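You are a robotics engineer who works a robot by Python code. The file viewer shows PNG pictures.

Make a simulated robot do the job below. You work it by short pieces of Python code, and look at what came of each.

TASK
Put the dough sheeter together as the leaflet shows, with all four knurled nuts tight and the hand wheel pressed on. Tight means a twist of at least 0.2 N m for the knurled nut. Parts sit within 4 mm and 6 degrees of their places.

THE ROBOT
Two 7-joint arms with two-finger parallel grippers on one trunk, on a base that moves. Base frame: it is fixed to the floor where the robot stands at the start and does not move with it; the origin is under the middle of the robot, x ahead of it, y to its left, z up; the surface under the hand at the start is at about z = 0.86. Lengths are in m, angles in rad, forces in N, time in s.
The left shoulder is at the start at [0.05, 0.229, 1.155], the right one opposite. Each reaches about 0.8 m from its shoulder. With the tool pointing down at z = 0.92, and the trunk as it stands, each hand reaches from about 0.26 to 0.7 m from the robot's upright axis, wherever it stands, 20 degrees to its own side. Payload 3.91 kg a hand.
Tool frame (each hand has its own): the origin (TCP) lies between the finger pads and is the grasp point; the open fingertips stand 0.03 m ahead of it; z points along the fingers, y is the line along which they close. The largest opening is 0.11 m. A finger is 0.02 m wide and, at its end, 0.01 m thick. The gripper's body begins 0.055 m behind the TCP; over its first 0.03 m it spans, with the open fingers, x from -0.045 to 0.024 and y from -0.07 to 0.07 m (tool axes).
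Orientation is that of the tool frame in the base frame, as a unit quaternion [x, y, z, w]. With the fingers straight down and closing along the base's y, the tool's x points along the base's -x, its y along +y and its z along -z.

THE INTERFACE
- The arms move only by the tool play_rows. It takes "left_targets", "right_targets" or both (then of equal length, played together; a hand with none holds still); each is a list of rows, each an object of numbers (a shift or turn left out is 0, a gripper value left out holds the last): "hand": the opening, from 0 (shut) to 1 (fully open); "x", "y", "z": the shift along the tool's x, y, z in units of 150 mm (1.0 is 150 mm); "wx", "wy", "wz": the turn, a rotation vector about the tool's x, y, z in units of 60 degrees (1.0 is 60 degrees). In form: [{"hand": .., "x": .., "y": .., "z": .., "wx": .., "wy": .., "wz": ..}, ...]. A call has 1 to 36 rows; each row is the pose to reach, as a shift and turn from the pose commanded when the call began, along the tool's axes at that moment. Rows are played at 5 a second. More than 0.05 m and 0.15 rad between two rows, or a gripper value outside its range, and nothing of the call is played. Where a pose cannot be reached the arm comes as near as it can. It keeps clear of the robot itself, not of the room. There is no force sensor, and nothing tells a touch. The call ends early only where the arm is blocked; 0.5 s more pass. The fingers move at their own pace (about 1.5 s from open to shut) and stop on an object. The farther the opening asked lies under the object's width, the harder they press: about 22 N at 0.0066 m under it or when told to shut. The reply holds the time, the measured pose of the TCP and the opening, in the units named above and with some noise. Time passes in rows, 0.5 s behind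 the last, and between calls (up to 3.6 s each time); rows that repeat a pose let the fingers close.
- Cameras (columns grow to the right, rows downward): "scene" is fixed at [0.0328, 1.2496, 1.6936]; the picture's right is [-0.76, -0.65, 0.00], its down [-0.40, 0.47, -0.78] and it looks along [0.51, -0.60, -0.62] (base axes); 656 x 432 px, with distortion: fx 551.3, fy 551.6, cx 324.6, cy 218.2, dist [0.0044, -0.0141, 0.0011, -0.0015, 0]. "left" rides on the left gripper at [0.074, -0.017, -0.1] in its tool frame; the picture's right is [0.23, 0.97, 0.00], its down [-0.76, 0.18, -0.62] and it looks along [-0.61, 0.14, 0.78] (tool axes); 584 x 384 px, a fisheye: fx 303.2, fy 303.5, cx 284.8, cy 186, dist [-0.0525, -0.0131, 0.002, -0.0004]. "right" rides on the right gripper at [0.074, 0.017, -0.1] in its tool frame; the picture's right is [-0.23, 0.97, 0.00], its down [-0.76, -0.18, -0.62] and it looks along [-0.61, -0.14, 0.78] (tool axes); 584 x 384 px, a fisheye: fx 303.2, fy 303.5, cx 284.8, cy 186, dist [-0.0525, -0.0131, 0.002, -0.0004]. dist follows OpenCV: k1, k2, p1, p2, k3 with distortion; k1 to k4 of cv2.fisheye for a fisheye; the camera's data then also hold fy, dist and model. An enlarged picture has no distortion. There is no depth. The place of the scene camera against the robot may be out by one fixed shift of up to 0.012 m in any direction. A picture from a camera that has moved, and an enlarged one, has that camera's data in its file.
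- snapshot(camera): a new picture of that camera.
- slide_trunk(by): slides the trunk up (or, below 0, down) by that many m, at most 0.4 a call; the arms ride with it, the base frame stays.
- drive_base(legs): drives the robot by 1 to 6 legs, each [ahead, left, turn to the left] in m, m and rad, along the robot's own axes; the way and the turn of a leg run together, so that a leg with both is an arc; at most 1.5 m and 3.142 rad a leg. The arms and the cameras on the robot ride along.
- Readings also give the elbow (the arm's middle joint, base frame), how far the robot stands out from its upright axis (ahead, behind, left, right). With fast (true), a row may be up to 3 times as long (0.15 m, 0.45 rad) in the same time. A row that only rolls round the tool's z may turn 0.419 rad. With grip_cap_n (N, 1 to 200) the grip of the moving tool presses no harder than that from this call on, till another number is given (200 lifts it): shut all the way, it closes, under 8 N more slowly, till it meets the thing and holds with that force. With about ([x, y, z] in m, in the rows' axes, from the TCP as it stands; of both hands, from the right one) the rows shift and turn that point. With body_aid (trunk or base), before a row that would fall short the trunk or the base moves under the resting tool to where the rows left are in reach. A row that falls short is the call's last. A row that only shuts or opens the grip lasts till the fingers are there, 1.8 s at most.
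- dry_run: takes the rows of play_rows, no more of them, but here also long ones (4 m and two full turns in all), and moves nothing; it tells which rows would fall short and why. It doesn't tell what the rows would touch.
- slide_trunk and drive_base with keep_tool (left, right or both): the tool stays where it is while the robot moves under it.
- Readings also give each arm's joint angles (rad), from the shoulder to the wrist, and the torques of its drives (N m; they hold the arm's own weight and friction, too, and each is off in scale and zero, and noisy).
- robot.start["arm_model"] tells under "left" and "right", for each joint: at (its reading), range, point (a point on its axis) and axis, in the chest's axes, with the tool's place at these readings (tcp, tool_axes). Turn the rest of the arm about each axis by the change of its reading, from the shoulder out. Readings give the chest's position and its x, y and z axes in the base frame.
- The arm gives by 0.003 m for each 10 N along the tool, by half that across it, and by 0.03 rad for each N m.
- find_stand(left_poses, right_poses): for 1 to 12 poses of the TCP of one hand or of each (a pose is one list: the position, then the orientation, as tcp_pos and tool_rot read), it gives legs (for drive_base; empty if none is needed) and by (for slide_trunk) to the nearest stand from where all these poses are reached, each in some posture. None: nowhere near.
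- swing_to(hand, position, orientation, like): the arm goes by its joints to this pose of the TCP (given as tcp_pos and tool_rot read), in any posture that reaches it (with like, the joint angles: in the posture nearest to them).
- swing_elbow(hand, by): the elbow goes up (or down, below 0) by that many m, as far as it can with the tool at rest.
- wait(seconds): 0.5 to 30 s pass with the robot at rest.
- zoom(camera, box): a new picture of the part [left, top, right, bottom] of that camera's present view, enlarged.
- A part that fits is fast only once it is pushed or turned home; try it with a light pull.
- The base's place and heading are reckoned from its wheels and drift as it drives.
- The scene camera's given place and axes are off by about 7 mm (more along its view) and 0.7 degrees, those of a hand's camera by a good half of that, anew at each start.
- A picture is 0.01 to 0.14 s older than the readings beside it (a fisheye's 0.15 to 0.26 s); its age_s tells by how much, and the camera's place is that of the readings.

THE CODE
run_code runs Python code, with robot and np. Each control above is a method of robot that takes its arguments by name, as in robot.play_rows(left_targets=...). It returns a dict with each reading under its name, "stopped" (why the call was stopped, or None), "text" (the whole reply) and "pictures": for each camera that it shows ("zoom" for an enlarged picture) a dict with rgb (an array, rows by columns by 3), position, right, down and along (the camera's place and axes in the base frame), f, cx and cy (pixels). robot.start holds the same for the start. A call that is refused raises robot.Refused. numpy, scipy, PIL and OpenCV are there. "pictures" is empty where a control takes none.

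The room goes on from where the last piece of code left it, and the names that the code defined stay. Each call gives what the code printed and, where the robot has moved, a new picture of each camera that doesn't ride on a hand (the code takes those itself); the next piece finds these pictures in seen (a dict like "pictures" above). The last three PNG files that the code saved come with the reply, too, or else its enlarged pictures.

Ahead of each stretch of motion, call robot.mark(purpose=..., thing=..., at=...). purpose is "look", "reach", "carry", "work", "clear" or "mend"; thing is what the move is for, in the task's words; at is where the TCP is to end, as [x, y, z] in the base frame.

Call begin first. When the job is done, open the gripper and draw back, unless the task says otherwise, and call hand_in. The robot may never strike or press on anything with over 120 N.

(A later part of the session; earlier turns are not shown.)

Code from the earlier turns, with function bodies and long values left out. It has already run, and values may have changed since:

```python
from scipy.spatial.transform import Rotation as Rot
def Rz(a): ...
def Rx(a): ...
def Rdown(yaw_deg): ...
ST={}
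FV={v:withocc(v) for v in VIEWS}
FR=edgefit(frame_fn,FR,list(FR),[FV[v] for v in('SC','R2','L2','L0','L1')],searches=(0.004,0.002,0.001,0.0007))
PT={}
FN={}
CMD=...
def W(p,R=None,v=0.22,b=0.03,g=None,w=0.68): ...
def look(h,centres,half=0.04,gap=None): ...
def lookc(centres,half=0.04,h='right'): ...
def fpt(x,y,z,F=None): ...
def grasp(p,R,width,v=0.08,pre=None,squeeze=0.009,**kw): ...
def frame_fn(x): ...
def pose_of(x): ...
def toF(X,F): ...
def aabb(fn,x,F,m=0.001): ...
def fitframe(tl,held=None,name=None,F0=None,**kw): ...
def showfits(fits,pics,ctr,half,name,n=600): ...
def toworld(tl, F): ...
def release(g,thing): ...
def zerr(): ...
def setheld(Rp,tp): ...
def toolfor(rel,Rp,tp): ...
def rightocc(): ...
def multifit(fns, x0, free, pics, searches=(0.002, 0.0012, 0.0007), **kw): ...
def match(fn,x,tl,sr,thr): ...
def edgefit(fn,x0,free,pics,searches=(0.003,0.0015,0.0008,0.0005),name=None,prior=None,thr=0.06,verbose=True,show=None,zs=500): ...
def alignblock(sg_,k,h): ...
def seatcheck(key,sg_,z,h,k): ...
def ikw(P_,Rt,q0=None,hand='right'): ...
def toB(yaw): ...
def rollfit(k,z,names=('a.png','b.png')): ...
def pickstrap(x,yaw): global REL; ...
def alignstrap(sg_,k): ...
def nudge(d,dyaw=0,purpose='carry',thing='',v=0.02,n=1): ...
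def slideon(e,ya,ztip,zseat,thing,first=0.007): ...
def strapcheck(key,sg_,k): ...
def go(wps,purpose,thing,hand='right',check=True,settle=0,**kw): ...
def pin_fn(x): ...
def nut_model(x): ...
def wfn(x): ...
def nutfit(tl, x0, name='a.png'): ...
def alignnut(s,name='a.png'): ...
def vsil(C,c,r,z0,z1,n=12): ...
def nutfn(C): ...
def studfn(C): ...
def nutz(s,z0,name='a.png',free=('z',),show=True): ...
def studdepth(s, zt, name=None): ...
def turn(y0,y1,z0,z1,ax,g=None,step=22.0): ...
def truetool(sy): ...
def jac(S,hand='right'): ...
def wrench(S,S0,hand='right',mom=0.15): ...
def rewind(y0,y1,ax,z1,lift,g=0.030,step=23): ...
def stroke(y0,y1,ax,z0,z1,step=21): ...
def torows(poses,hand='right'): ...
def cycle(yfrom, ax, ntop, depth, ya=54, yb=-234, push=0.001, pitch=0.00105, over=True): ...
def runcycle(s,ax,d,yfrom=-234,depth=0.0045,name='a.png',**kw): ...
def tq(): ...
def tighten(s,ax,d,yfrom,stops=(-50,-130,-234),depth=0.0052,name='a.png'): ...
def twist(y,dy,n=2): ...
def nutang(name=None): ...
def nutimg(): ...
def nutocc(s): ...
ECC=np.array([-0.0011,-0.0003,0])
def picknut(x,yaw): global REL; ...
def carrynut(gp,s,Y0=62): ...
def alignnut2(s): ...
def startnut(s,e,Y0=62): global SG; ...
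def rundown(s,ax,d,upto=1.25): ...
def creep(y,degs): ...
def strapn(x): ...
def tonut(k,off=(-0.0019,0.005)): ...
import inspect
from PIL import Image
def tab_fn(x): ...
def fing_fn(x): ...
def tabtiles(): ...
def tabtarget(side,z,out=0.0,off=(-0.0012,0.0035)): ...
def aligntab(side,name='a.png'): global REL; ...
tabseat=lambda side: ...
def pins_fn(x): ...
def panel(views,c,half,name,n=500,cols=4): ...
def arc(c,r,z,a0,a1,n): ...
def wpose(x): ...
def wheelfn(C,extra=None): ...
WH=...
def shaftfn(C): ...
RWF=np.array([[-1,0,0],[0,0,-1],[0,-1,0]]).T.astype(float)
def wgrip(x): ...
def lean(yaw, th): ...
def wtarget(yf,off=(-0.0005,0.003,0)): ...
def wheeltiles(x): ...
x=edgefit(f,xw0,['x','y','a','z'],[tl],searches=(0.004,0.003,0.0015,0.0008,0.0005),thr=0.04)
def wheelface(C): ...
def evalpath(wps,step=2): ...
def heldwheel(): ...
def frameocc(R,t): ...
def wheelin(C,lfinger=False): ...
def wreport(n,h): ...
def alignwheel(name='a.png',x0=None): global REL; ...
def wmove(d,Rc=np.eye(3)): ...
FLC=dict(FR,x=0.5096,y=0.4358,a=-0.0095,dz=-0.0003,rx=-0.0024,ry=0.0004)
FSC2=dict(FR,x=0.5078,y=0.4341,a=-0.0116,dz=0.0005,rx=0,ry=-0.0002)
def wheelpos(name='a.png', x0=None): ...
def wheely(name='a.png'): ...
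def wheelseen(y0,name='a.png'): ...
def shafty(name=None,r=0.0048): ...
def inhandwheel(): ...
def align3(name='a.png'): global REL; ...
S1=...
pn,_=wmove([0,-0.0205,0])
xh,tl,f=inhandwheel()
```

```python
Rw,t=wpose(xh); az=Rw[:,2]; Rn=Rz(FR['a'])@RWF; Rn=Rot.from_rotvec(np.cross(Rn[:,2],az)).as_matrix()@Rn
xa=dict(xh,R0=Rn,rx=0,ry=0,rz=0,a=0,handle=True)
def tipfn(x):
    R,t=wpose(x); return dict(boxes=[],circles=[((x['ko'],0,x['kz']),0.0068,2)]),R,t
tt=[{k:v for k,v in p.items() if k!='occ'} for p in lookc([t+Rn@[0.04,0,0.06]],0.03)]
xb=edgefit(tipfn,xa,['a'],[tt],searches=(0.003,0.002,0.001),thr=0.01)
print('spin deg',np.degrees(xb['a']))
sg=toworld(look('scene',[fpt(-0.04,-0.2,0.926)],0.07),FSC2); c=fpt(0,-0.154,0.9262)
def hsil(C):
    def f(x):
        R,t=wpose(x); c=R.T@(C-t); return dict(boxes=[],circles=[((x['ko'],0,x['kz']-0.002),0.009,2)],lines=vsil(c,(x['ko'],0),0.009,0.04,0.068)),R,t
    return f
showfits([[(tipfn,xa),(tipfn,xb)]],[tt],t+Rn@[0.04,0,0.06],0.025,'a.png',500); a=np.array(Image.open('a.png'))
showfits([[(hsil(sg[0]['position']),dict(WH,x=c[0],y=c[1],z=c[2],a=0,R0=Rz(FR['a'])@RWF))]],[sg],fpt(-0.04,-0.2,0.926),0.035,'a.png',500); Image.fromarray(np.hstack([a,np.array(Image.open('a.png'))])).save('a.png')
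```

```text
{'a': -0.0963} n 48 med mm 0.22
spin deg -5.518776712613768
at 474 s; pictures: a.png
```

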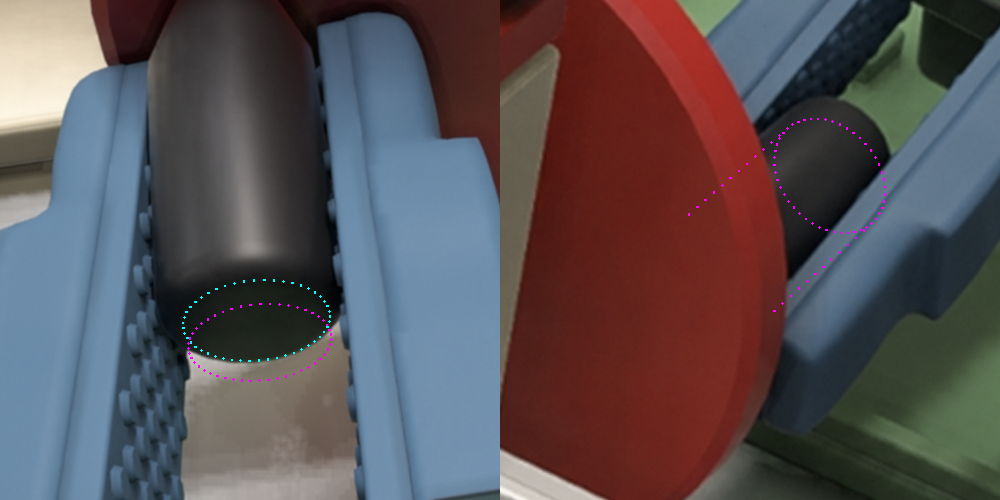

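```python
REL=setheld(*wpose(xh))
p0,R0_,_=CMD['right']; hub=p0+R0_@REL[1]+[0,0.002,0]; Rc=Rot.from_rotvec(Rz(FR['a'])@np.array([0,-0.085,0])).as_matrix()
pn=hub+Rc@(p0-hub)+Rz(FR['a'])@np.array([0,0.0046,0])
go([W(pn,Rc@R0_,v=0.012,w=0.2)],'work','hand wheel')
release(0.036,'hand wheel')
out=wheelseen(-0.153,'a.png'); shafty()
sg=toworld(look('scene',[fpt(-0.04,-0.2,0.926)],0.07),FSC2); c=wpose(out[0])[1]
showfits([[(hsil(sg[0]['position']),dict(WH,x=c[0],y=c[1],z=c[2],a=0,R0=Rz(FR['a'])@RWF))]],[sg],fpt(-0.04,-0.2,0.926),0.045,'b.png',500)
```

```text
t 474.9 tcp [0.4651 0.222  0.9265] err mm [-0.5 -1.9  1.1] mrad [-1.7  1.6  0.8] gap 0.0174 q [0.387, 1.246, -1.304, 2.033, 0.044, 0.342, -2.676] tau [6.16, 5.47, 4.56, 4.4, 0.59, 0.9, -0.13] cz 1.2618 stopped None
t 475.6 tcp [0.4667 0.2246 0.9266] err mm [1.1 0.7 1.2] mrad [-0.9  0.7  2. ] gap 0.0352 q [0.386, 1.244, -1.302, 2.033, 0.044, 0.34, -2.677] tau [5.42, 6.46, 3.99, 4.26, 0.5, 0.66, -0.13] cz 1.2618 stopped None
{'x': 0.5078, 'y': 0.4343, 'a': -0.0119, 'dz': 0.0005, 'rx': -0.0, 'ry': -0.0004} n 807 med mm 0.18
{'x': 0.5095, 'y': 0.4351, 'a': -0.011, 'dz': -0.0003, 'rx': -0.0031, 'ry': 0.0002} n 603 med mm 0.15
hub face y in frame mm (scene, left) [np.float64(-152.0), np.float64(-153.4)]
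left shaft end y 138.1 (nominal 136.6) dx 0.0 score 0.97
at 476 s; pictures: scene, a.png, b.png
```

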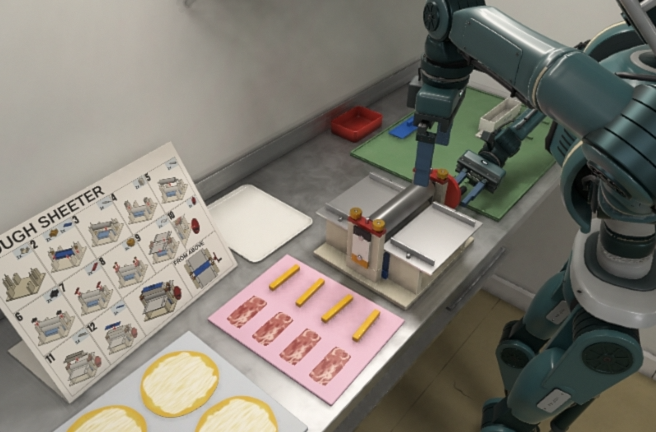

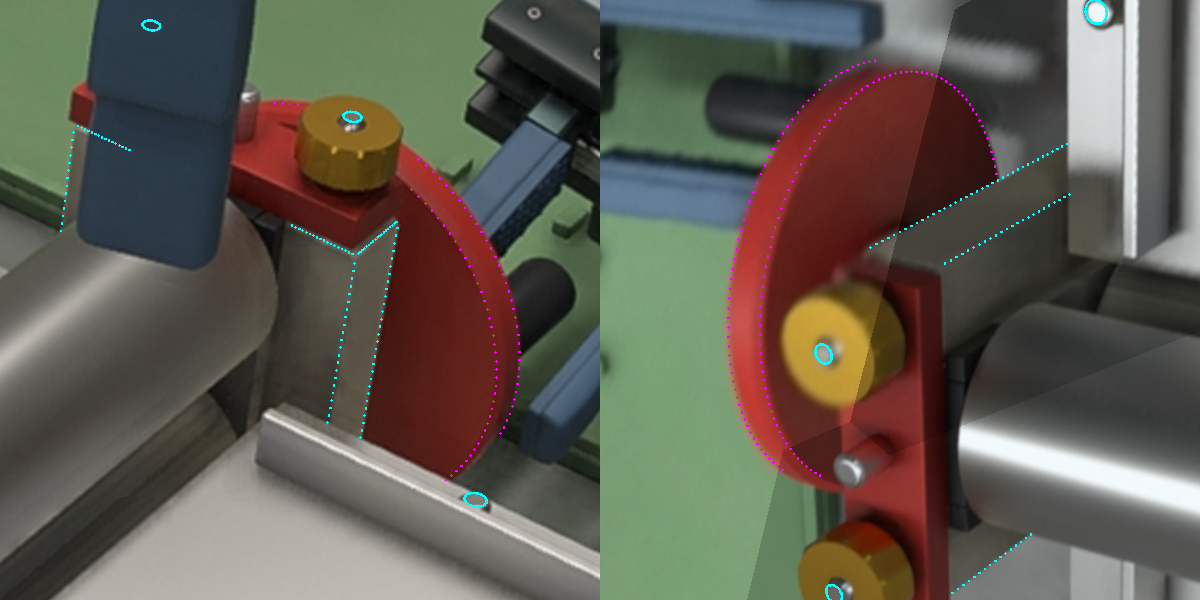

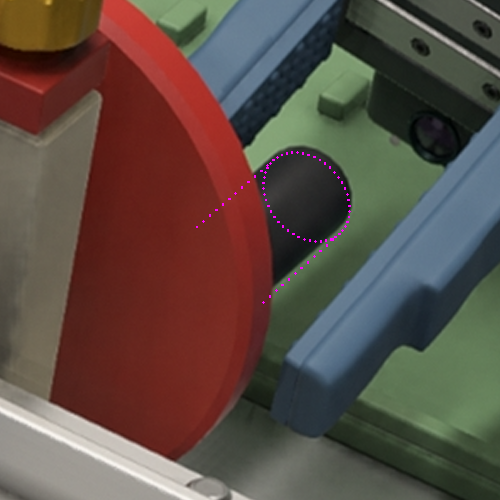

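```python
p0,R0_,_=CMD['right']; c=np.array([0.5959-0.002,-0.2635+0.005,0.952]); Ra=Rdown(-90.6)
wps=[W(p0+[0,-0.035,0.022],R0_,v=0.1,b=0.02),W([0.51,0.115,1.0],lean(-90,-0.85),b=0.05,w=0.6,g=0.05),W([0.58,-0.07,1.02],lean(-90,-0.15),b=0.08,g=0.07),W(c+[0,0.02,0.04],Ra,b=0.03),W(c,v=0.1)]
go(wps,'reach','flour box',settle=1)
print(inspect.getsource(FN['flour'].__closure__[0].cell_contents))
def boxtiles(x):
    R,t=pose_of(x); f=lambda a,b,c:t+R@[a,b,c]
    return lookc([f(0,0.118,0.003)],0.035)+lookc([f(0,0.06,0.04),f(0,0,0.04),f(0,-0.08,0.03)],0.05)
x0=dict(PT['flour'],x=c[0],y=c[1],hs=0.1185); tl=boxtiles(x0)
x=edgefit(FN['flour'],x0,['x','y','a','z'],[tl],searches=(0.003,0.0015,0.0008,0.0005),thr=0.04)
showfits([(FN['flour'],x)],[tl],np.array([c[0],c[1]+0.05,0.89]),0.1,'a.png',1000)
```

```text
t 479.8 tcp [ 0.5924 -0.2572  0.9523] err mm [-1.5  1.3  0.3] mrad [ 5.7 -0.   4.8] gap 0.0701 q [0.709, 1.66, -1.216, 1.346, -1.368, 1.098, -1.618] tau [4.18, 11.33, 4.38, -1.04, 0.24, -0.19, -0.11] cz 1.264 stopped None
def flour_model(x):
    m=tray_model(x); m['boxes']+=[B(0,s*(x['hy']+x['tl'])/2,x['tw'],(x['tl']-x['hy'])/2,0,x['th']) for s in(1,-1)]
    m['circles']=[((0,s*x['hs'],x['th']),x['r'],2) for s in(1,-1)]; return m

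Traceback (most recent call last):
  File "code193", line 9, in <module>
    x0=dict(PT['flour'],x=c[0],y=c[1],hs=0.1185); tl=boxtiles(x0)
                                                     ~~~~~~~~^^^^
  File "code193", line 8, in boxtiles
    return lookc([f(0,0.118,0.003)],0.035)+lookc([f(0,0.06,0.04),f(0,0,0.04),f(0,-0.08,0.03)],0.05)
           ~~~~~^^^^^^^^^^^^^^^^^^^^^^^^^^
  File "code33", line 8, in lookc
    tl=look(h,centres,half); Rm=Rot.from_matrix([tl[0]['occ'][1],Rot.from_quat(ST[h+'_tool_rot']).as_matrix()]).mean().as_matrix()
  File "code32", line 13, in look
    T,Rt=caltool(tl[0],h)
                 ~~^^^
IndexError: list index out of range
at 480 s; pictures: scene
```

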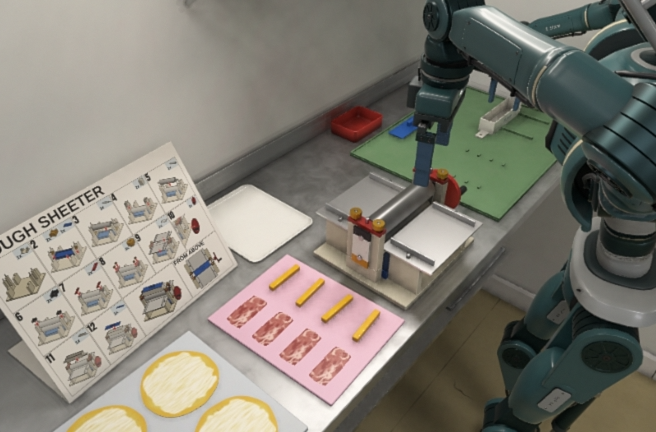

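```python
def boxtiles(x):
    R,t=pose_of(x); f=lambda a,b,c:t+R@[a,b,c]
    return lookc([f(0,0.055,0.04),f(0,0,0.04),f(0,-0.08,0.03)],0.045)
tl=boxtiles(x0)
x=edgefit(FN['flour'],x0,['x','y','a','z'],[tl],searches=(0.003,0.0015,0.0008,0.0005),thr=0.04)
showfits([(FN['flour'],x)],[tl],np.array([c[0],c[1]+0.01,0.89]),0.1,'a.png',1000)
```

```text
{'x': 0.5943, 'y': -0.2578, 'a': -0.0078, 'z': 0.8672} n 115 med mm 0.03
at 480 s; pictures: a.png
```

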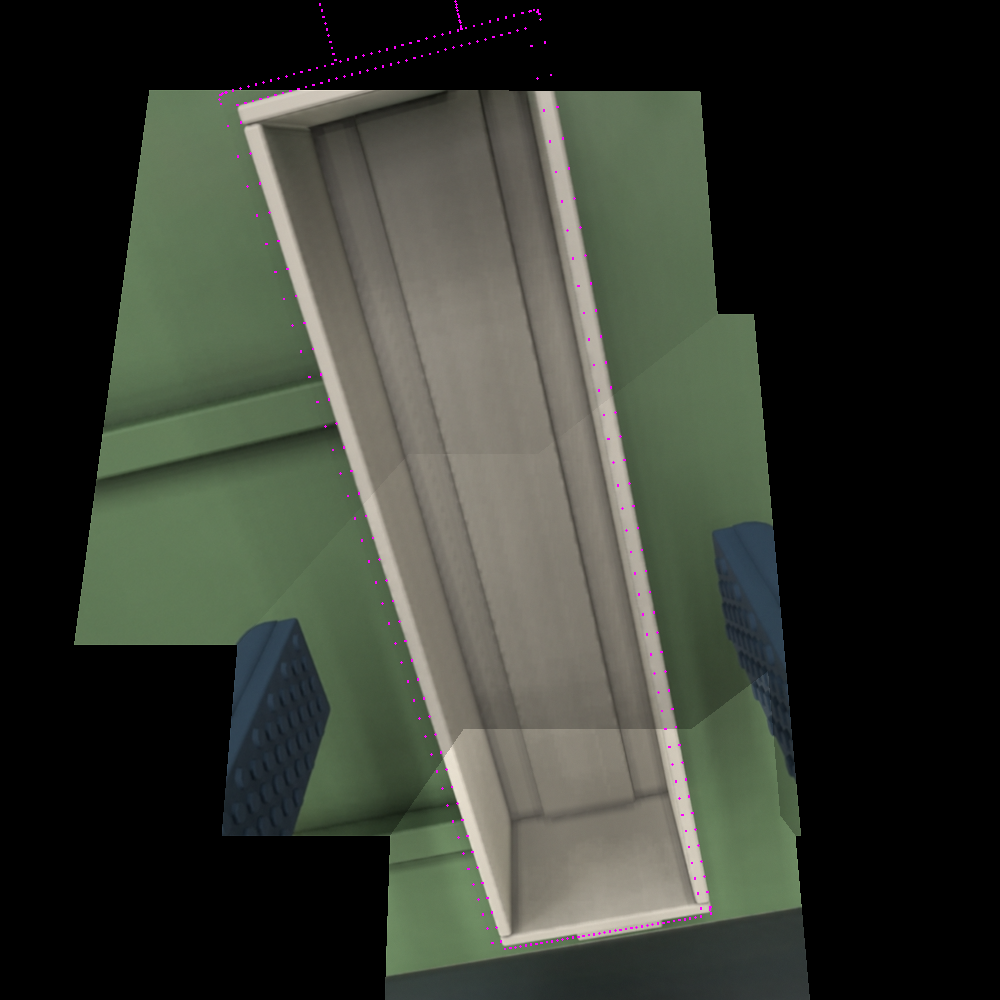

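```python
xa=edgefit(FN['flour'],dict(x,x=x['x']+0.001,z=0.863),['x','y','a','z'],[tl],searches=(0.002,0.0015,0.0008,0.0005),thr=0.04)
xb=edgefit(FN['flour'],xa,['x','y','a','z','hx','w'],[tl],searches=(0.0012,0.0008,0.0005,0.0003),thr=0.04)
showfits([(FN['flour'],xb)],[tl],np.array([c[0],c[1]+0.01,0.89]),0.1,'a.png',1000)
vs_=[FV[k] for k in('R0','R1','R2','SC')]
xs=edgefit(FN['flour'],dict(PT['flour'],hs=0.1185),['x','y','a','z','hx','hy','h','tl','tw','r','hs'],vs_,searches=(0.0015,0.001,0.0006),thr=0.04)
showfits([(FN['flour'],xs)],vs_,np.array([0.596,-0.26,0.885]),0.13,'b.png',500)
```

```text
{'x': 0.5947, 'y': -0.2598, 'a': -0.0074, 'z': 0.861} n 127 med mm 0.04
{'x': 0.5947, 'y': -0.2591, 'a': -0.0078, 'z': 0.8606, 'hx': 0.0242, 'w': 0.0027} n 218 med mm 0.04
{'x': 0.596, 'y': -0.2637, 'a': -0.0108, 'z': 0.8657, 'hx': 0.0241, 'hy': 0.0894, 'h': 0.0432, 'tl': 0.1319, 'tw': 0.0121, 'r': 0.0047, 'hs': 0.1177} n 1810 med mm 0.12
at 480 s; pictures: a.png, b.png
```

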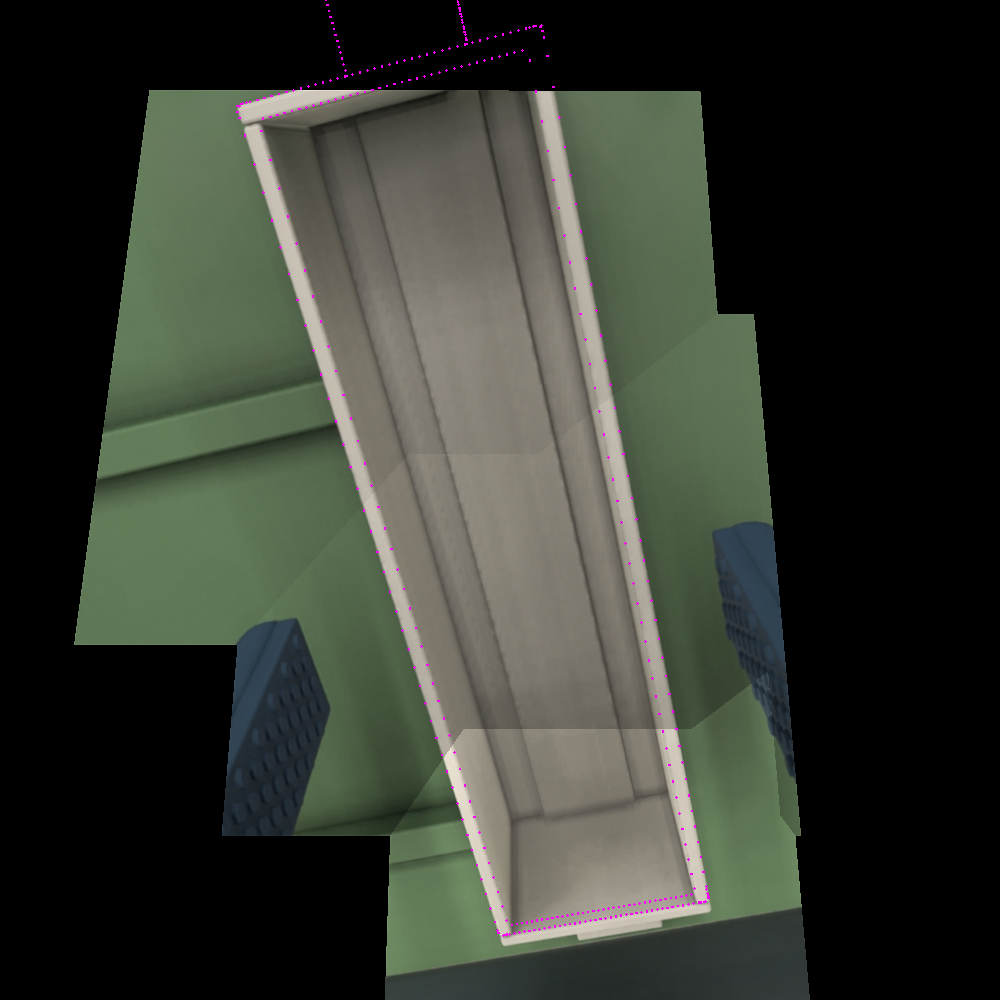

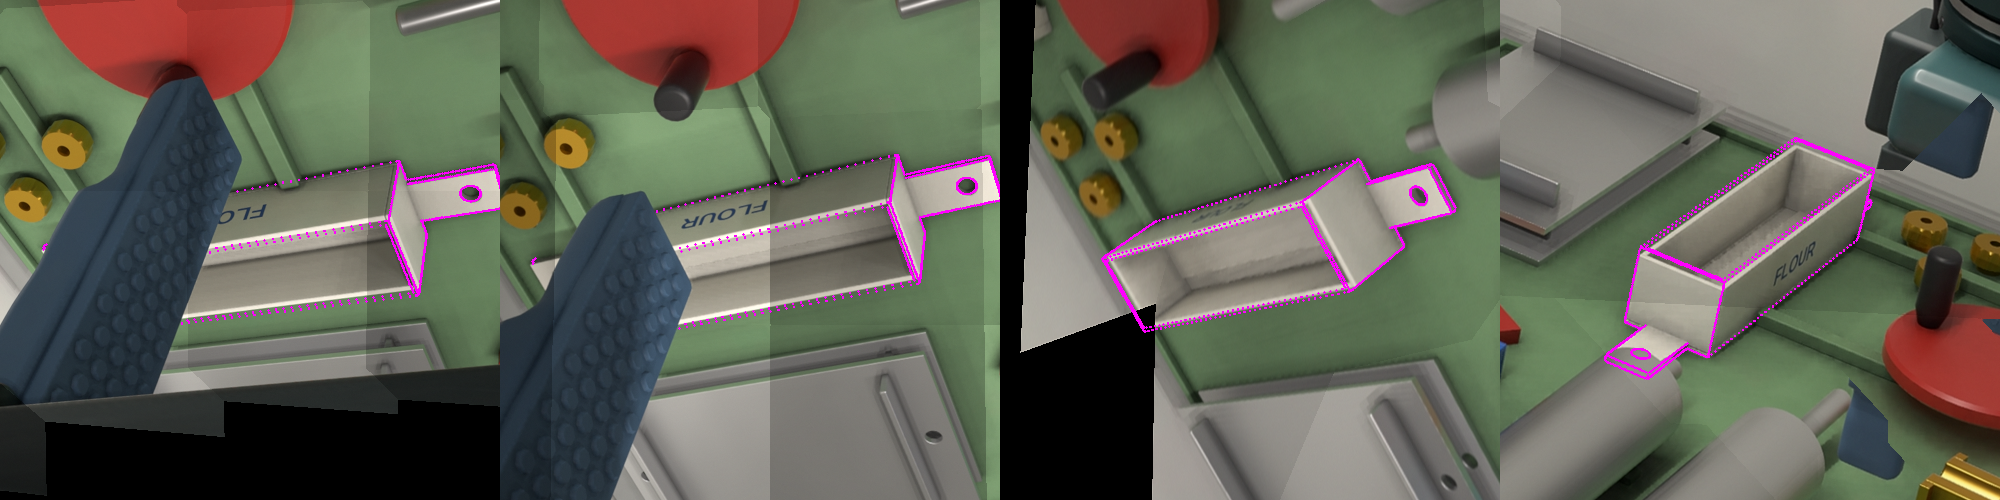

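```python
sg=toworld(look('scene',[[0.596,-0.22,0.885]],0.1),FSC2)
showfits([[],[]],[sg,FV['R2']],np.array([0.596,-0.19,0.885]),0.06,'a.png',800)
```

```text
at 480 s; pictures: a.png
```

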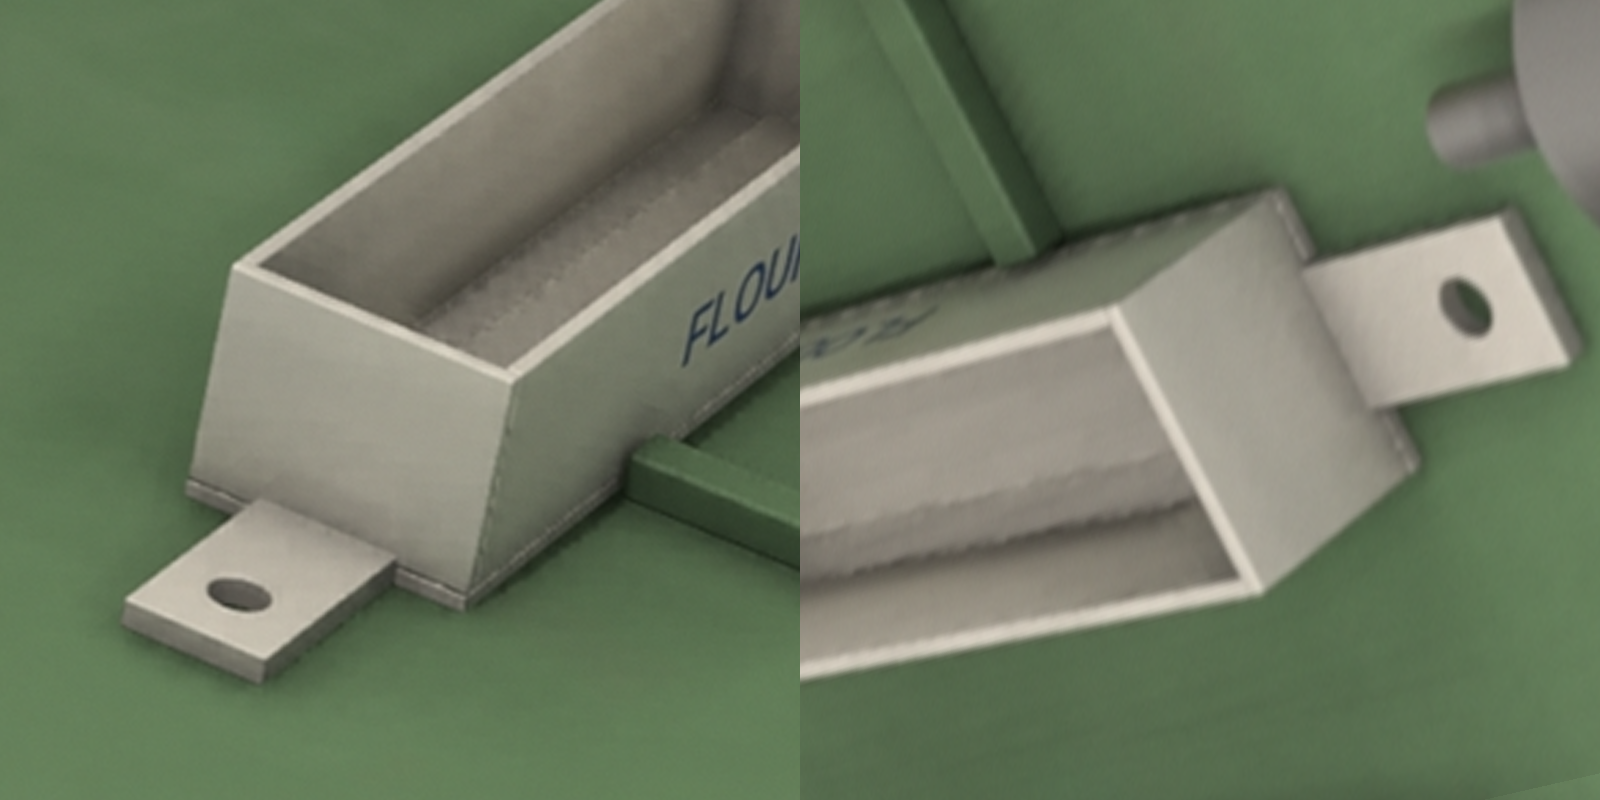

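```python
BX=dict(xs,w=0.0025,th=0.004,hs=0.118,rx=0,ry=0)
Ra=Rdown(-90.45); gp=np.array([0.5947,-0.2595,0.914])-Ra@ECC
robot.mark(purpose='reach',thing='flour box',at=[float(k) for k in gp])
grasp(gp,Ra,0.048,pre=[W(gp+[0,0,0.02],Ra,v=0.08,b=0.008,g=0.062)],v=0.06)
x0=dict(BX,x=0.5947,y=-0.2595,a=-0.0078,z=0.866); tl=boxtiles(x0)
xh=edgefit(FN['flour'],x0,['x','y','a','z'],[tl],searches=(0.002,0.0012,0.0008,0.0005),thr=0.04)
showfits([(FN['flour'],xh)],[tl],np.array([c[0],c[1]+0.01,0.89]),0.1,'a.png',900)
```

```text
t 481.7 tcp [ 0.5942 -0.2574  0.9152] err mm [-0.8  1.   1.2] mrad [-1.4 -4.2 -0.6] gap 0.0472 q [0.665, 1.595, -1.255, 1.292, -1.368, 1.009, -1.625] tau [5.12, 11.43, 4.31, -0.82, 0.22, -0.07, -0.09] cz 1.264 stopped None
{'x': 0.5944, 'y': -0.2603, 'a': -0.0082, 'z': 0.8668} n 136 med mm 0.04
at 482 s; pictures: scene, a.png
```

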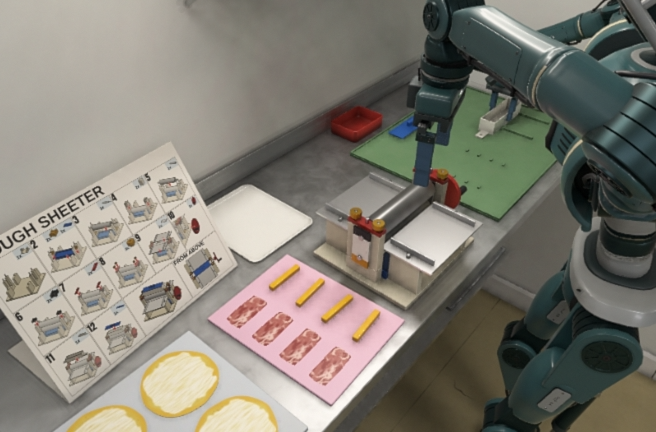

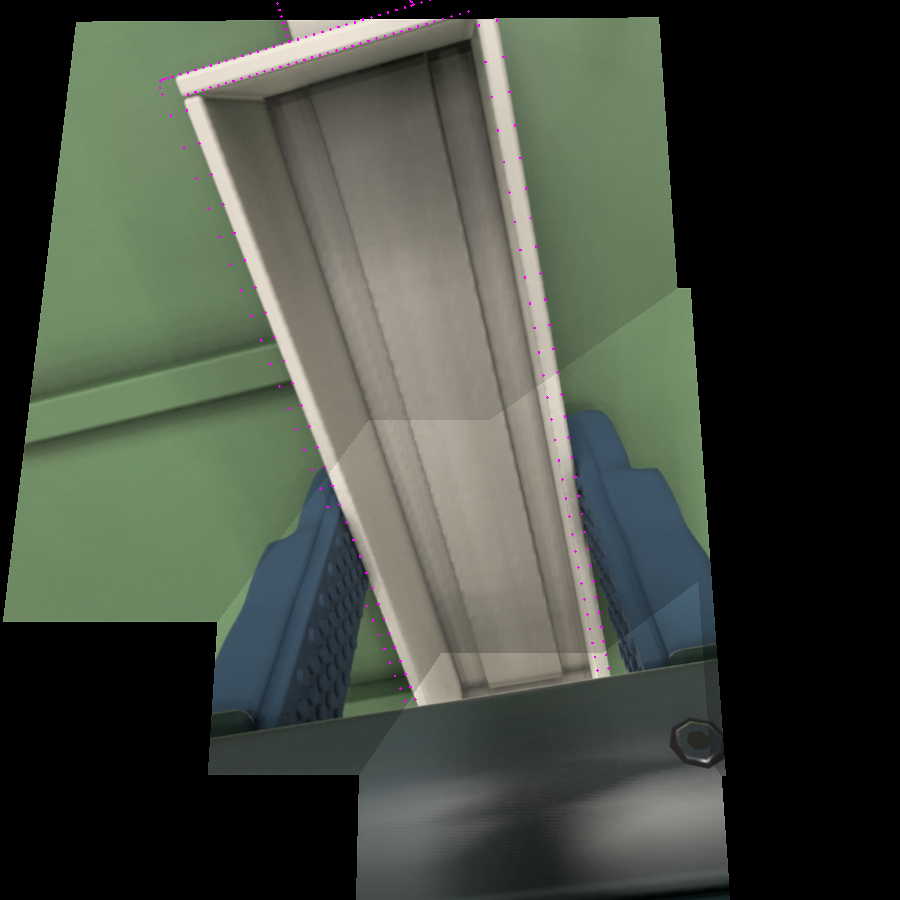

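```python
BX.update(hx=0.0235,hy=0.0888,tl=0.1315,tw=0.0119,w=0.0022)
xh=edgefit(FN['flour'],dict(BX,x=0.5953,y=-0.2598,a=-0.008,z=0.865),['x','y','a','z','w'],[tl],searches=(0.0012,0.0008,0.0005,0.0003),thr=0.04)
BX['w']=xh['w']; REL=setheld(Rz(xh['a']),[xh['x'],xh['y'],0.866]); print(REL[1])
pt,Rt=toolfor(REL,Rz(FR['a']),fpt(0,0,1.0315)+[-0.0008,0.003,0])
p0=CMD['right'][0]
go([W(p0+[0,0.002,0.07],v=0.12,b=0.035),W([0.555,-0.02,1.10],Rt,b=0.1),W(pt+[0,-0.005,0.028],b=0.02),W(pt,v=0.06)],'carry','flour box',settle=1)
def alignbox(fn,x0,holes,zseat,name='a.png',free=('x','y','a','z','rx')):
    p0,R0_,_=CMD['right']; Rp=R0_@REL[0]; tp=p0+R0_@REL[1]-[-0.0005,0.003,0]; ro=Rot.from_matrix(Rp).as_euler('XYZ')
    hw=dict(x0,x=tp[0],y=tp[1],z=tp[2],rx=ro[0],ry=ro[1],a=ro[2])
    sg=look('scene',[fpt(0,-0.09,1.02),fpt(0,0.09,1.02),fpt(0,0.06,0.93)],0.11); lg=look('left',[fpt(0,0.1185,1.02),fpt(0,-0.1185,1.02),fpt(0,0.04,1.05),fpt(0,-0.05,1.05),fpt(0.09,0.09,0.96),fpt(0.09,-0.09,0.96),fpt(-0.08,0.09,0.94),fpt(-0.08,-0.09,0.94)],0.05)
    for p in sg+lg: p['occ']=rightocc()
    Fs=fitframe(sg,(fn,hw),F0=FSC2,searches=(0.002,0.0015,0.0008,0.0006)); Fl=fitframe(lg,(fn,hw),F0=FLC,searches=(0.003,0.002,0.0015,0.0008,0.0006))
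    sg=toworld(sg,Fs); lg=toworld(lg,Fl)
    for p in sg+lg: p['occ']=rightocc()
    def fo(x):
        m,R,t=fn(x); m['occ']=m.get('occ',[])+frameocc(R,t); return m,R,t
    def rep(n,h):
        Rw,t=pose_of(h); print(n,'ends in frame mm (left, right)',[np.round((toF(t+Rw@[0,s*holes,0],FR)-[0,s*holes,zseat])*1e3,1).tolist() for s in(1,-1)])
    rep('by the arm',hw)
    h=edgefit(fo,hw,list(free),[sg,lg],searches=(0.0025,0.002,0.0012,0.0008,0.0005),thr=0.04,prior=dict(z=0.002,rx=0.01)); rep('two cameras',h)
    showfits([(fo,h),(frame_fn,dict(FR,occ=aabb(fn,h,FR)))],[sg,lg],fpt(0,0.11,zseat+0.02),0.05,name,500); a=np.array(Image.open(name))
    showfits([(fo,h),(frame_fn,dict(FR,occ=aabb(fn,h,FR)))],[sg,lg],fpt(0,-0.11,zseat+0.02),0.05,name,500); Image.fromarray(np.hstack([a,np.array(Image.open(name))])).save(name)
    return hw,h,(sg,lg),fo
hw,h,vs,fo=alignbox(FN['flour'],BX,0.1185,1.0088)
```

```text
{'x': 0.5952, 'y': -0.2592, 'a': -0.0084, 'z': 0.8639, 'w': 0.0027} n 144 med mm 0.04
[-0.0008  0.0002  0.048 ]
t 486.8 tcp [0.5064 0.4393 1.0793] err mm [-0.8  1.6 -0.2] mrad [ 4.2 -1.4  0.2] gap 0.0472 q [1.459, 0.133, -1.428, 1.599, -1.679, 1.7, 0.183] tau [14.08, -0.25, 5.9, 1.3, 0.13, -0.14, -0.05] cz 1.2639 stopped None
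{'x': 0.5075, 'y': 0.4345, 'a': -0.0123, 'dz': 0.0008, 'rx': -0.0001, 'ry': -0.0003} n 644 med mm 0.14
{'x': 0.5095, 'y': 0.4353, 'a': -0.0105, 'dz': -0.0004, 'rx': -0.0026, 'ry': 0.0003} n 489 med mm 0.13
by the arm ends in frame mm (left, right) [[-0.3, -0.0, 22.7], [-0.3, -0.0, 22.7]]
{'x': 0.5075, 'y': 0.4342, 'a': -0.0169, 'z': 1.0306, 'rx': -0.0035} n 792 med mm 0.13
two cameras ends in frame mm (left, right) [[-0.2, 0.3, 21.4], [-1.3, 0.4, 22.3]]
at 487 s; pictures: scene, a.png
```

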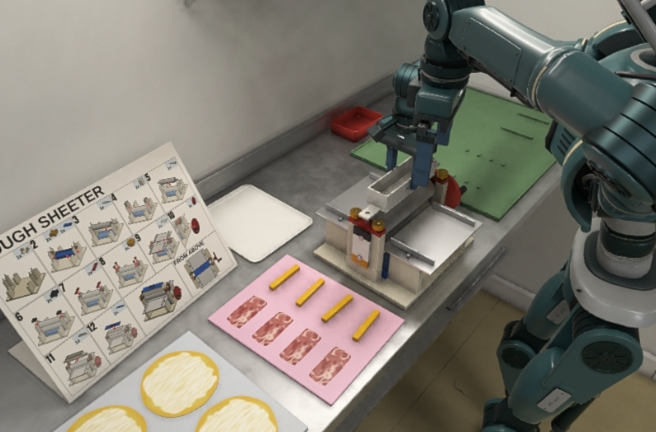

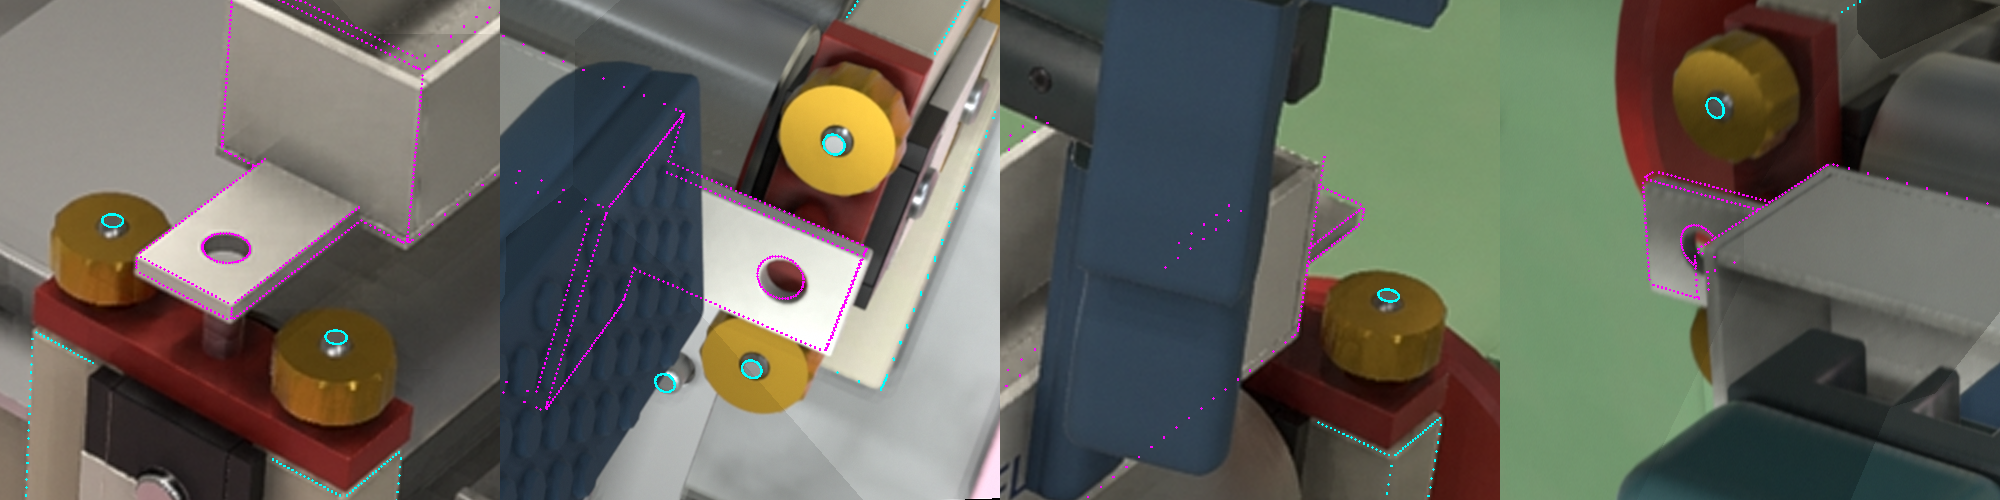

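```python
p0,R0_,_=CMD['right']; top=p0+[0.0004,-0.0005,0]; zs=p0[2]-0.0218; Rn=Rz(0.002)@R0_
go([W(top+[0,0,-0.005],Rn,v=0.025,b=0.002),W([top[0],top[1],zs+0.006],v=0.022)],'carry','flour box')
print('zerr',zerr())
hw,h,vs,fo=alignbox(FN['flour'],dict(BX,h=0.0415),0.1185,1.0088)
```

```text
t 488.0 tcp [0.5069 0.4366 1.0646] err mm [-0.7 -0.6  0.9] mrad [11.3 -0.1  1. ] gap 0.0477 q [1.435, 0.147, -1.443, 1.607, -1.703, 1.67, 0.178] tau [12.75, -0.23, 4.93, 1.11, 0.08, -0.39, -0.09] cz 1.264 stopped None
zerr 0.0008999999999999009
{'x': 0.5076, 'y': 0.4345, 'a': -0.0121, 'dz': 0.0007, 'rx': -0.0001, 'ry': -0.0002} n 658 med mm 0.14
{'x': 0.5095, 'y': 0.4353, 'a': -0.0106, 'dz': -0.0005, 'rx': -0.0025, 'ry': 0.0004} n 495 med mm 0.13
by the arm ends in frame mm (left, right) [[-0.1, -0.5, 6.9], [0.3, -0.5, 6.9]]
{'x': 0.5083, 'y': 0.4331, 'a': -0.013, 'z': 1.0169, 'rx': 0.0037} n 638 med mm 0.16
two cameras ends in frame mm (left, right) [[0.2, -0.7, 8.5], [-0.0, -0.7, 7.6]]
at 488 s; pictures: scene, a.png
```

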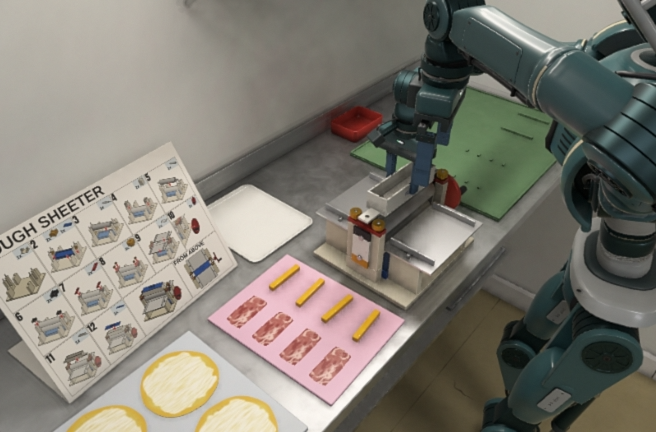

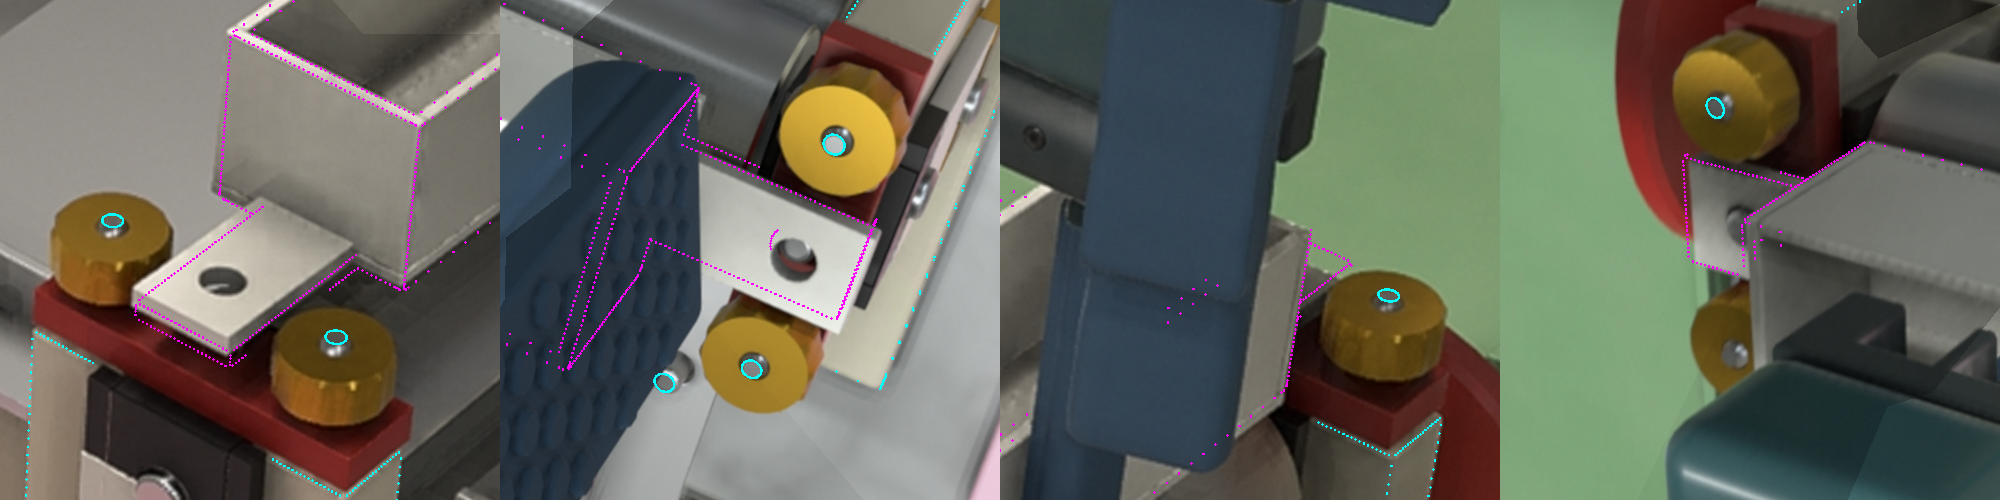

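```python
BX['h']=0.0415
cands=[]
for rx in(0.02,0.035,0.05):
    k=edgefit(fo,dict(h,rx=rx,z=h['z']+0.001,y=h['y']+0.001),['x','y','a','z','rx'],list(vs),searches=(0.002,0.0012,0.0008,0.0005),thr=0.04); cands.append((sum(len(m[1]) for v in vs for m in match(fo,k,v,0.0004,0.04)[1]),k))
h=max(cands,key=lambda a:a[0])[1]; Rw,t=pose_of(h); print([np.round((toF(t+Rw@[0,s_*0.1185,0],FR)-[0,s_*0.1185,1.0088])*1e3,1).tolist() for s_ in(1,-1)])
def spins(x): return dict(boxes=[],circles=[((0,s_*0.1185,1.0229),0.0026,2) for s_ in(1,-1)]),Rz(FR['a']),np.array([FR['x'],FR['y'],0])
sg2=toworld(look('scene',[fpt(0,0.1185,1.02)],0.06),FSC2)
showfits([(FN['flour'],h),(spins,{})],[sg2,vs[1]],fpt(0,0.1185,1.022),0.02,'a.png',600); a=np.array(Image.open('a.png'))
showfits([(FN['flour'],h),(spins,{})],[vs[1]],fpt(0,-0.1185,1.022),0.02,'a.png',600); Image.fromarray(np.hstack([a,np.array(Image.open('a.png'))])).save('a.png')
```

```text
{'x': 0.5081, 'y': 0.4346, 'a': -0.0158, 'z': 1.0169, 'rx': 0.0363} n 824 med mm 0.18
{'x': 0.5081, 'y': 0.4346, 'a': -0.0158, 'z': 1.0168, 'rx': 0.0364} n 824 med mm 0.17
{'x': 0.5079, 'y': 0.4347, 'a': -0.0142, 'z': 1.0172, 'rx': 0.0393} n 774 med mm 0.15
[[0.3, 0.7, 12.4], [-0.6, 0.8, 3.8]]
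at 488 s; pictures: a.png
```

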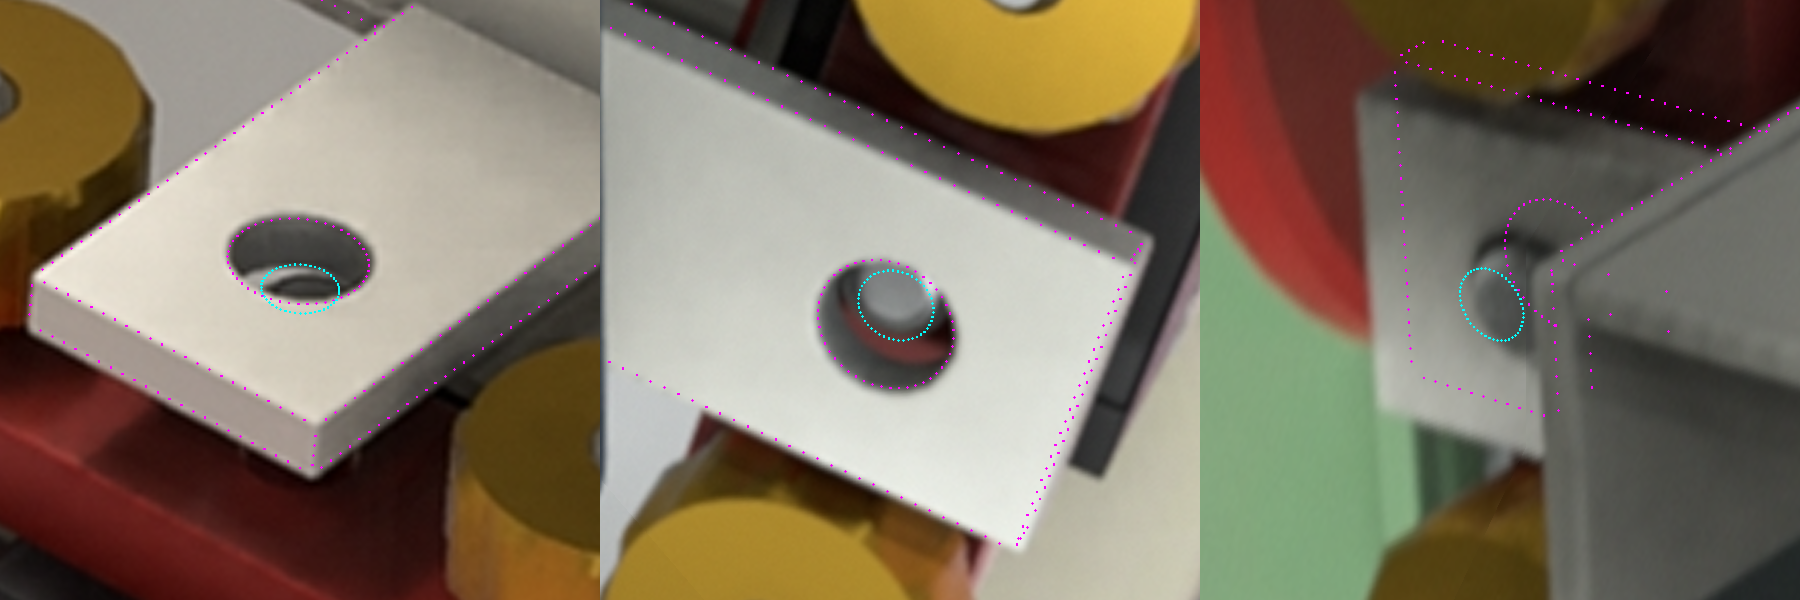

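```python
p0,R0_,_=CMD['right']; piv=fpt(0,-0.1185,1.02)+[0,0.003,0]; Rc=Rz(0.0052)
pn=piv+Rc@(p0-piv)+[0,-0.0006,0]
go([W(pn,Rc@R0_,v=0.005,w=0.03,b=0.0002),W(pn+[0,0,-0.002],v=0.008)],'carry','flour box')
def lookpins(name='a.png'):
    sg2=toworld(look('scene',[fpt(0,0.1185,1.02),fpt(0,-0.1185,1.02)],0.06),FSC2); lg=toworld(look('left',[fpt(0,0.1185,1.02),fpt(0,-0.1185,1.02)],0.04),FLC)
    seat=dict(BX,x=FR['x'],y=FR['y'],a=FR['a'],z=1.0088,rx=0,ry=0); ims=[]
    for s_ in(1,-1):
        showfits([(FN['flour'],seat),(spins,{})],[sg2,lg],fpt(0,s_*0.1185,1.018),0.025,name,480); ims.append(np.array(Image.open(name)))
    Image.fromarray(np.hstack(ims)).save(name)
lookpins()
```

```text
t 488.7 tcp [0.5076 0.4359 1.0639] err mm [ 0.6 -0.7  2.2] mrad [ 5.7 -2.8 -4.2] gap 0.0476 q [1.435, 0.143, -1.447, 1.604, -1.705, 1.674, 0.178] tau [12.29, -1.6, 4.32, 1.38, 0.33, -0.59, -0.24] cz 1.2643 stopped None
at 489 s; pictures: scene, a.png
```

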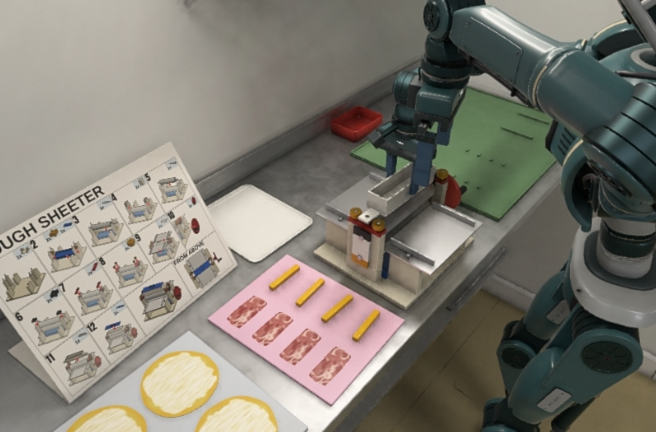

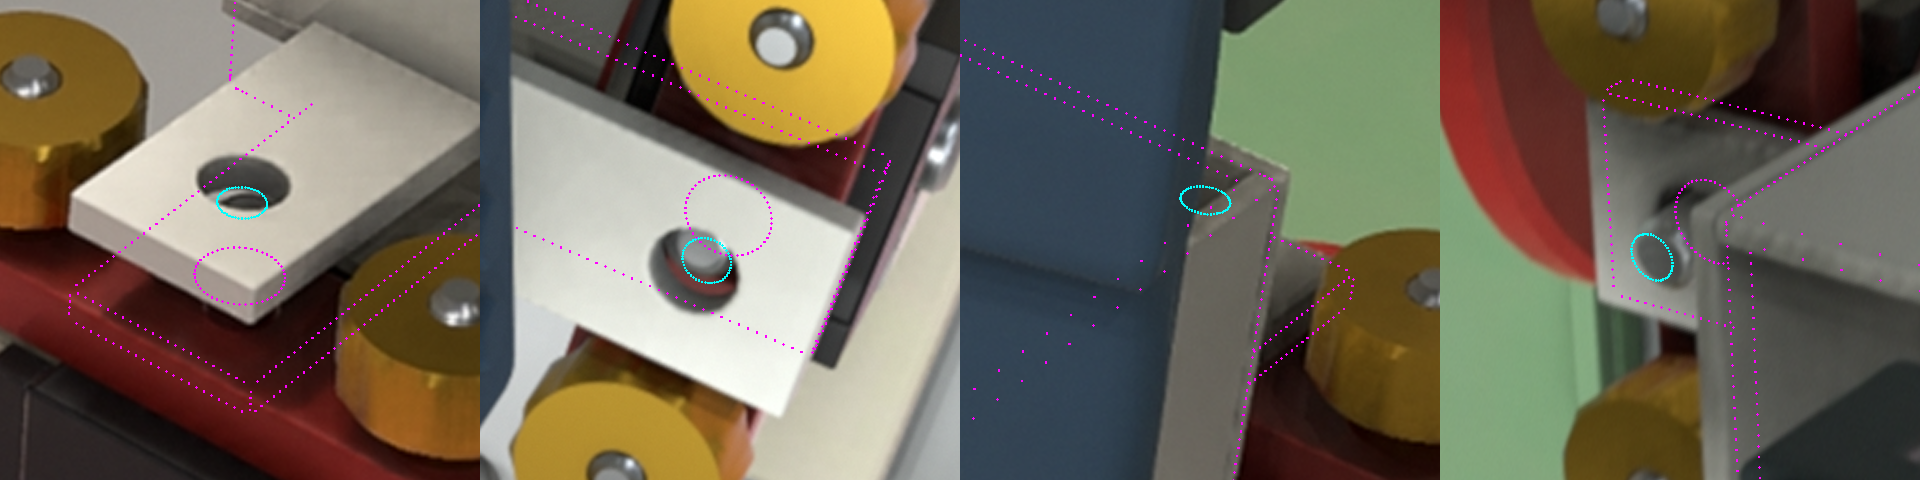

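```python
p0,R0_,_=CMD['right']; cb=p0+R0_@REL[1]; Rc=Rx(-0.024)
pn=cb+Rc@(p0-cb)+[0,0,0.008]
go([W(pn,Rc@R0_,v=0.015,w=0.08)],'mend','flour box',settle=1)
def boxends(z0,name='a.png'):
    sg=look('scene',[fpt(0,-0.09,1.02),fpt(0,0.09,1.02),fpt(0,0.06,0.93)],0.11); lg=look('left',[fpt(0,0.1185,1.02),fpt(0,-0.1185,1.02),fpt(0,0.04,1.05),fpt(0,-0.05,1.05),fpt(0.09,0.09,0.96),fpt(0.09,-0.09,0.96),fpt(-0.08,0.09,0.94),fpt(-0.08,-0.09,0.94)],0.05)
    for p in sg+lg: p['occ']=rightocc()
    x0=dict(BX,x=FR['x'],y=FR['y'],a=FR['a'],z=z0,rx=0,ry=0)
    Fs=fitframe(sg,(FN['flour'],x0),F0=FSC2,searches=(0.002,0.0015,0.0008,0.0006),verbose=False); Fl=fitframe(lg,(FN['flour'],x0),F0=FLC,searches=(0.003,0.002,0.0015,0.0008,0.0006),verbose=False)
    sg=toworld(sg,Fs); lg=toworld(lg,Fl)
    for p in sg+lg: p['occ']=rightocc()
    c=[]
    for dz in(-0.002,0,0.002):
        for rx in(-0.015,0,0.015,0.03):
            k=edgefit(FN['flour'],dict(x0,rx=rx,z=z0+dz),['x','y','a','z','rx'],[sg,lg],searches=(0.0015,0.001,0.0006,0.0004),thr=0.04,verbose=False); c.append((sum(len(m[1]) for v in(sg,lg) for m in match(FN['flour'],k,v,0.0003,0.04)[1]),k))
    n,h=max(c,key=lambda a:a[0]); Rw,t=pose_of(h); print(sorted(a[0] for a in c)[-4:],'holes in frame mm (left, right)',[np.round((toF(t+Rw@[0,s_*0.1185,0],FR)-[0,s_*0.1185,1.0088])*1e3,1).tolist() for s_ in(1,-1)])
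    ims=[]
    for s_ in(1,-1):
        showfits([(FN['flour'],h),(spins,{})],[sg,lg],fpt(0,s_*0.1185,z0+0.003),0.022,name,480); ims.append(np.array(Image.open(name)))
    Image.fromarray(np.hstack(ims)).save(name); return h,(sg,lg)
h,vs=boxends(1.022)
```

```text
t 489.6 tcp [0.5076 0.4386 1.07  ] err mm [0.6 0.9 0.3] mrad [ 1.4  2.9 -1.4] gap 0.0476 q [1.45, 0.12, -1.447, 1.576, -1.684, 1.702, 0.171] tau [14.83, -0.43, 6.3, 1.4, 0.23, -0.03, -0.05] cz 1.2638 stopped None
[675, 680, 733, 734] holes in frame mm (left, right) [[0.7, -0.3, 12.4], [0.0, -0.3, 8.8]]
at 490 s; pictures: scene, a.png
```

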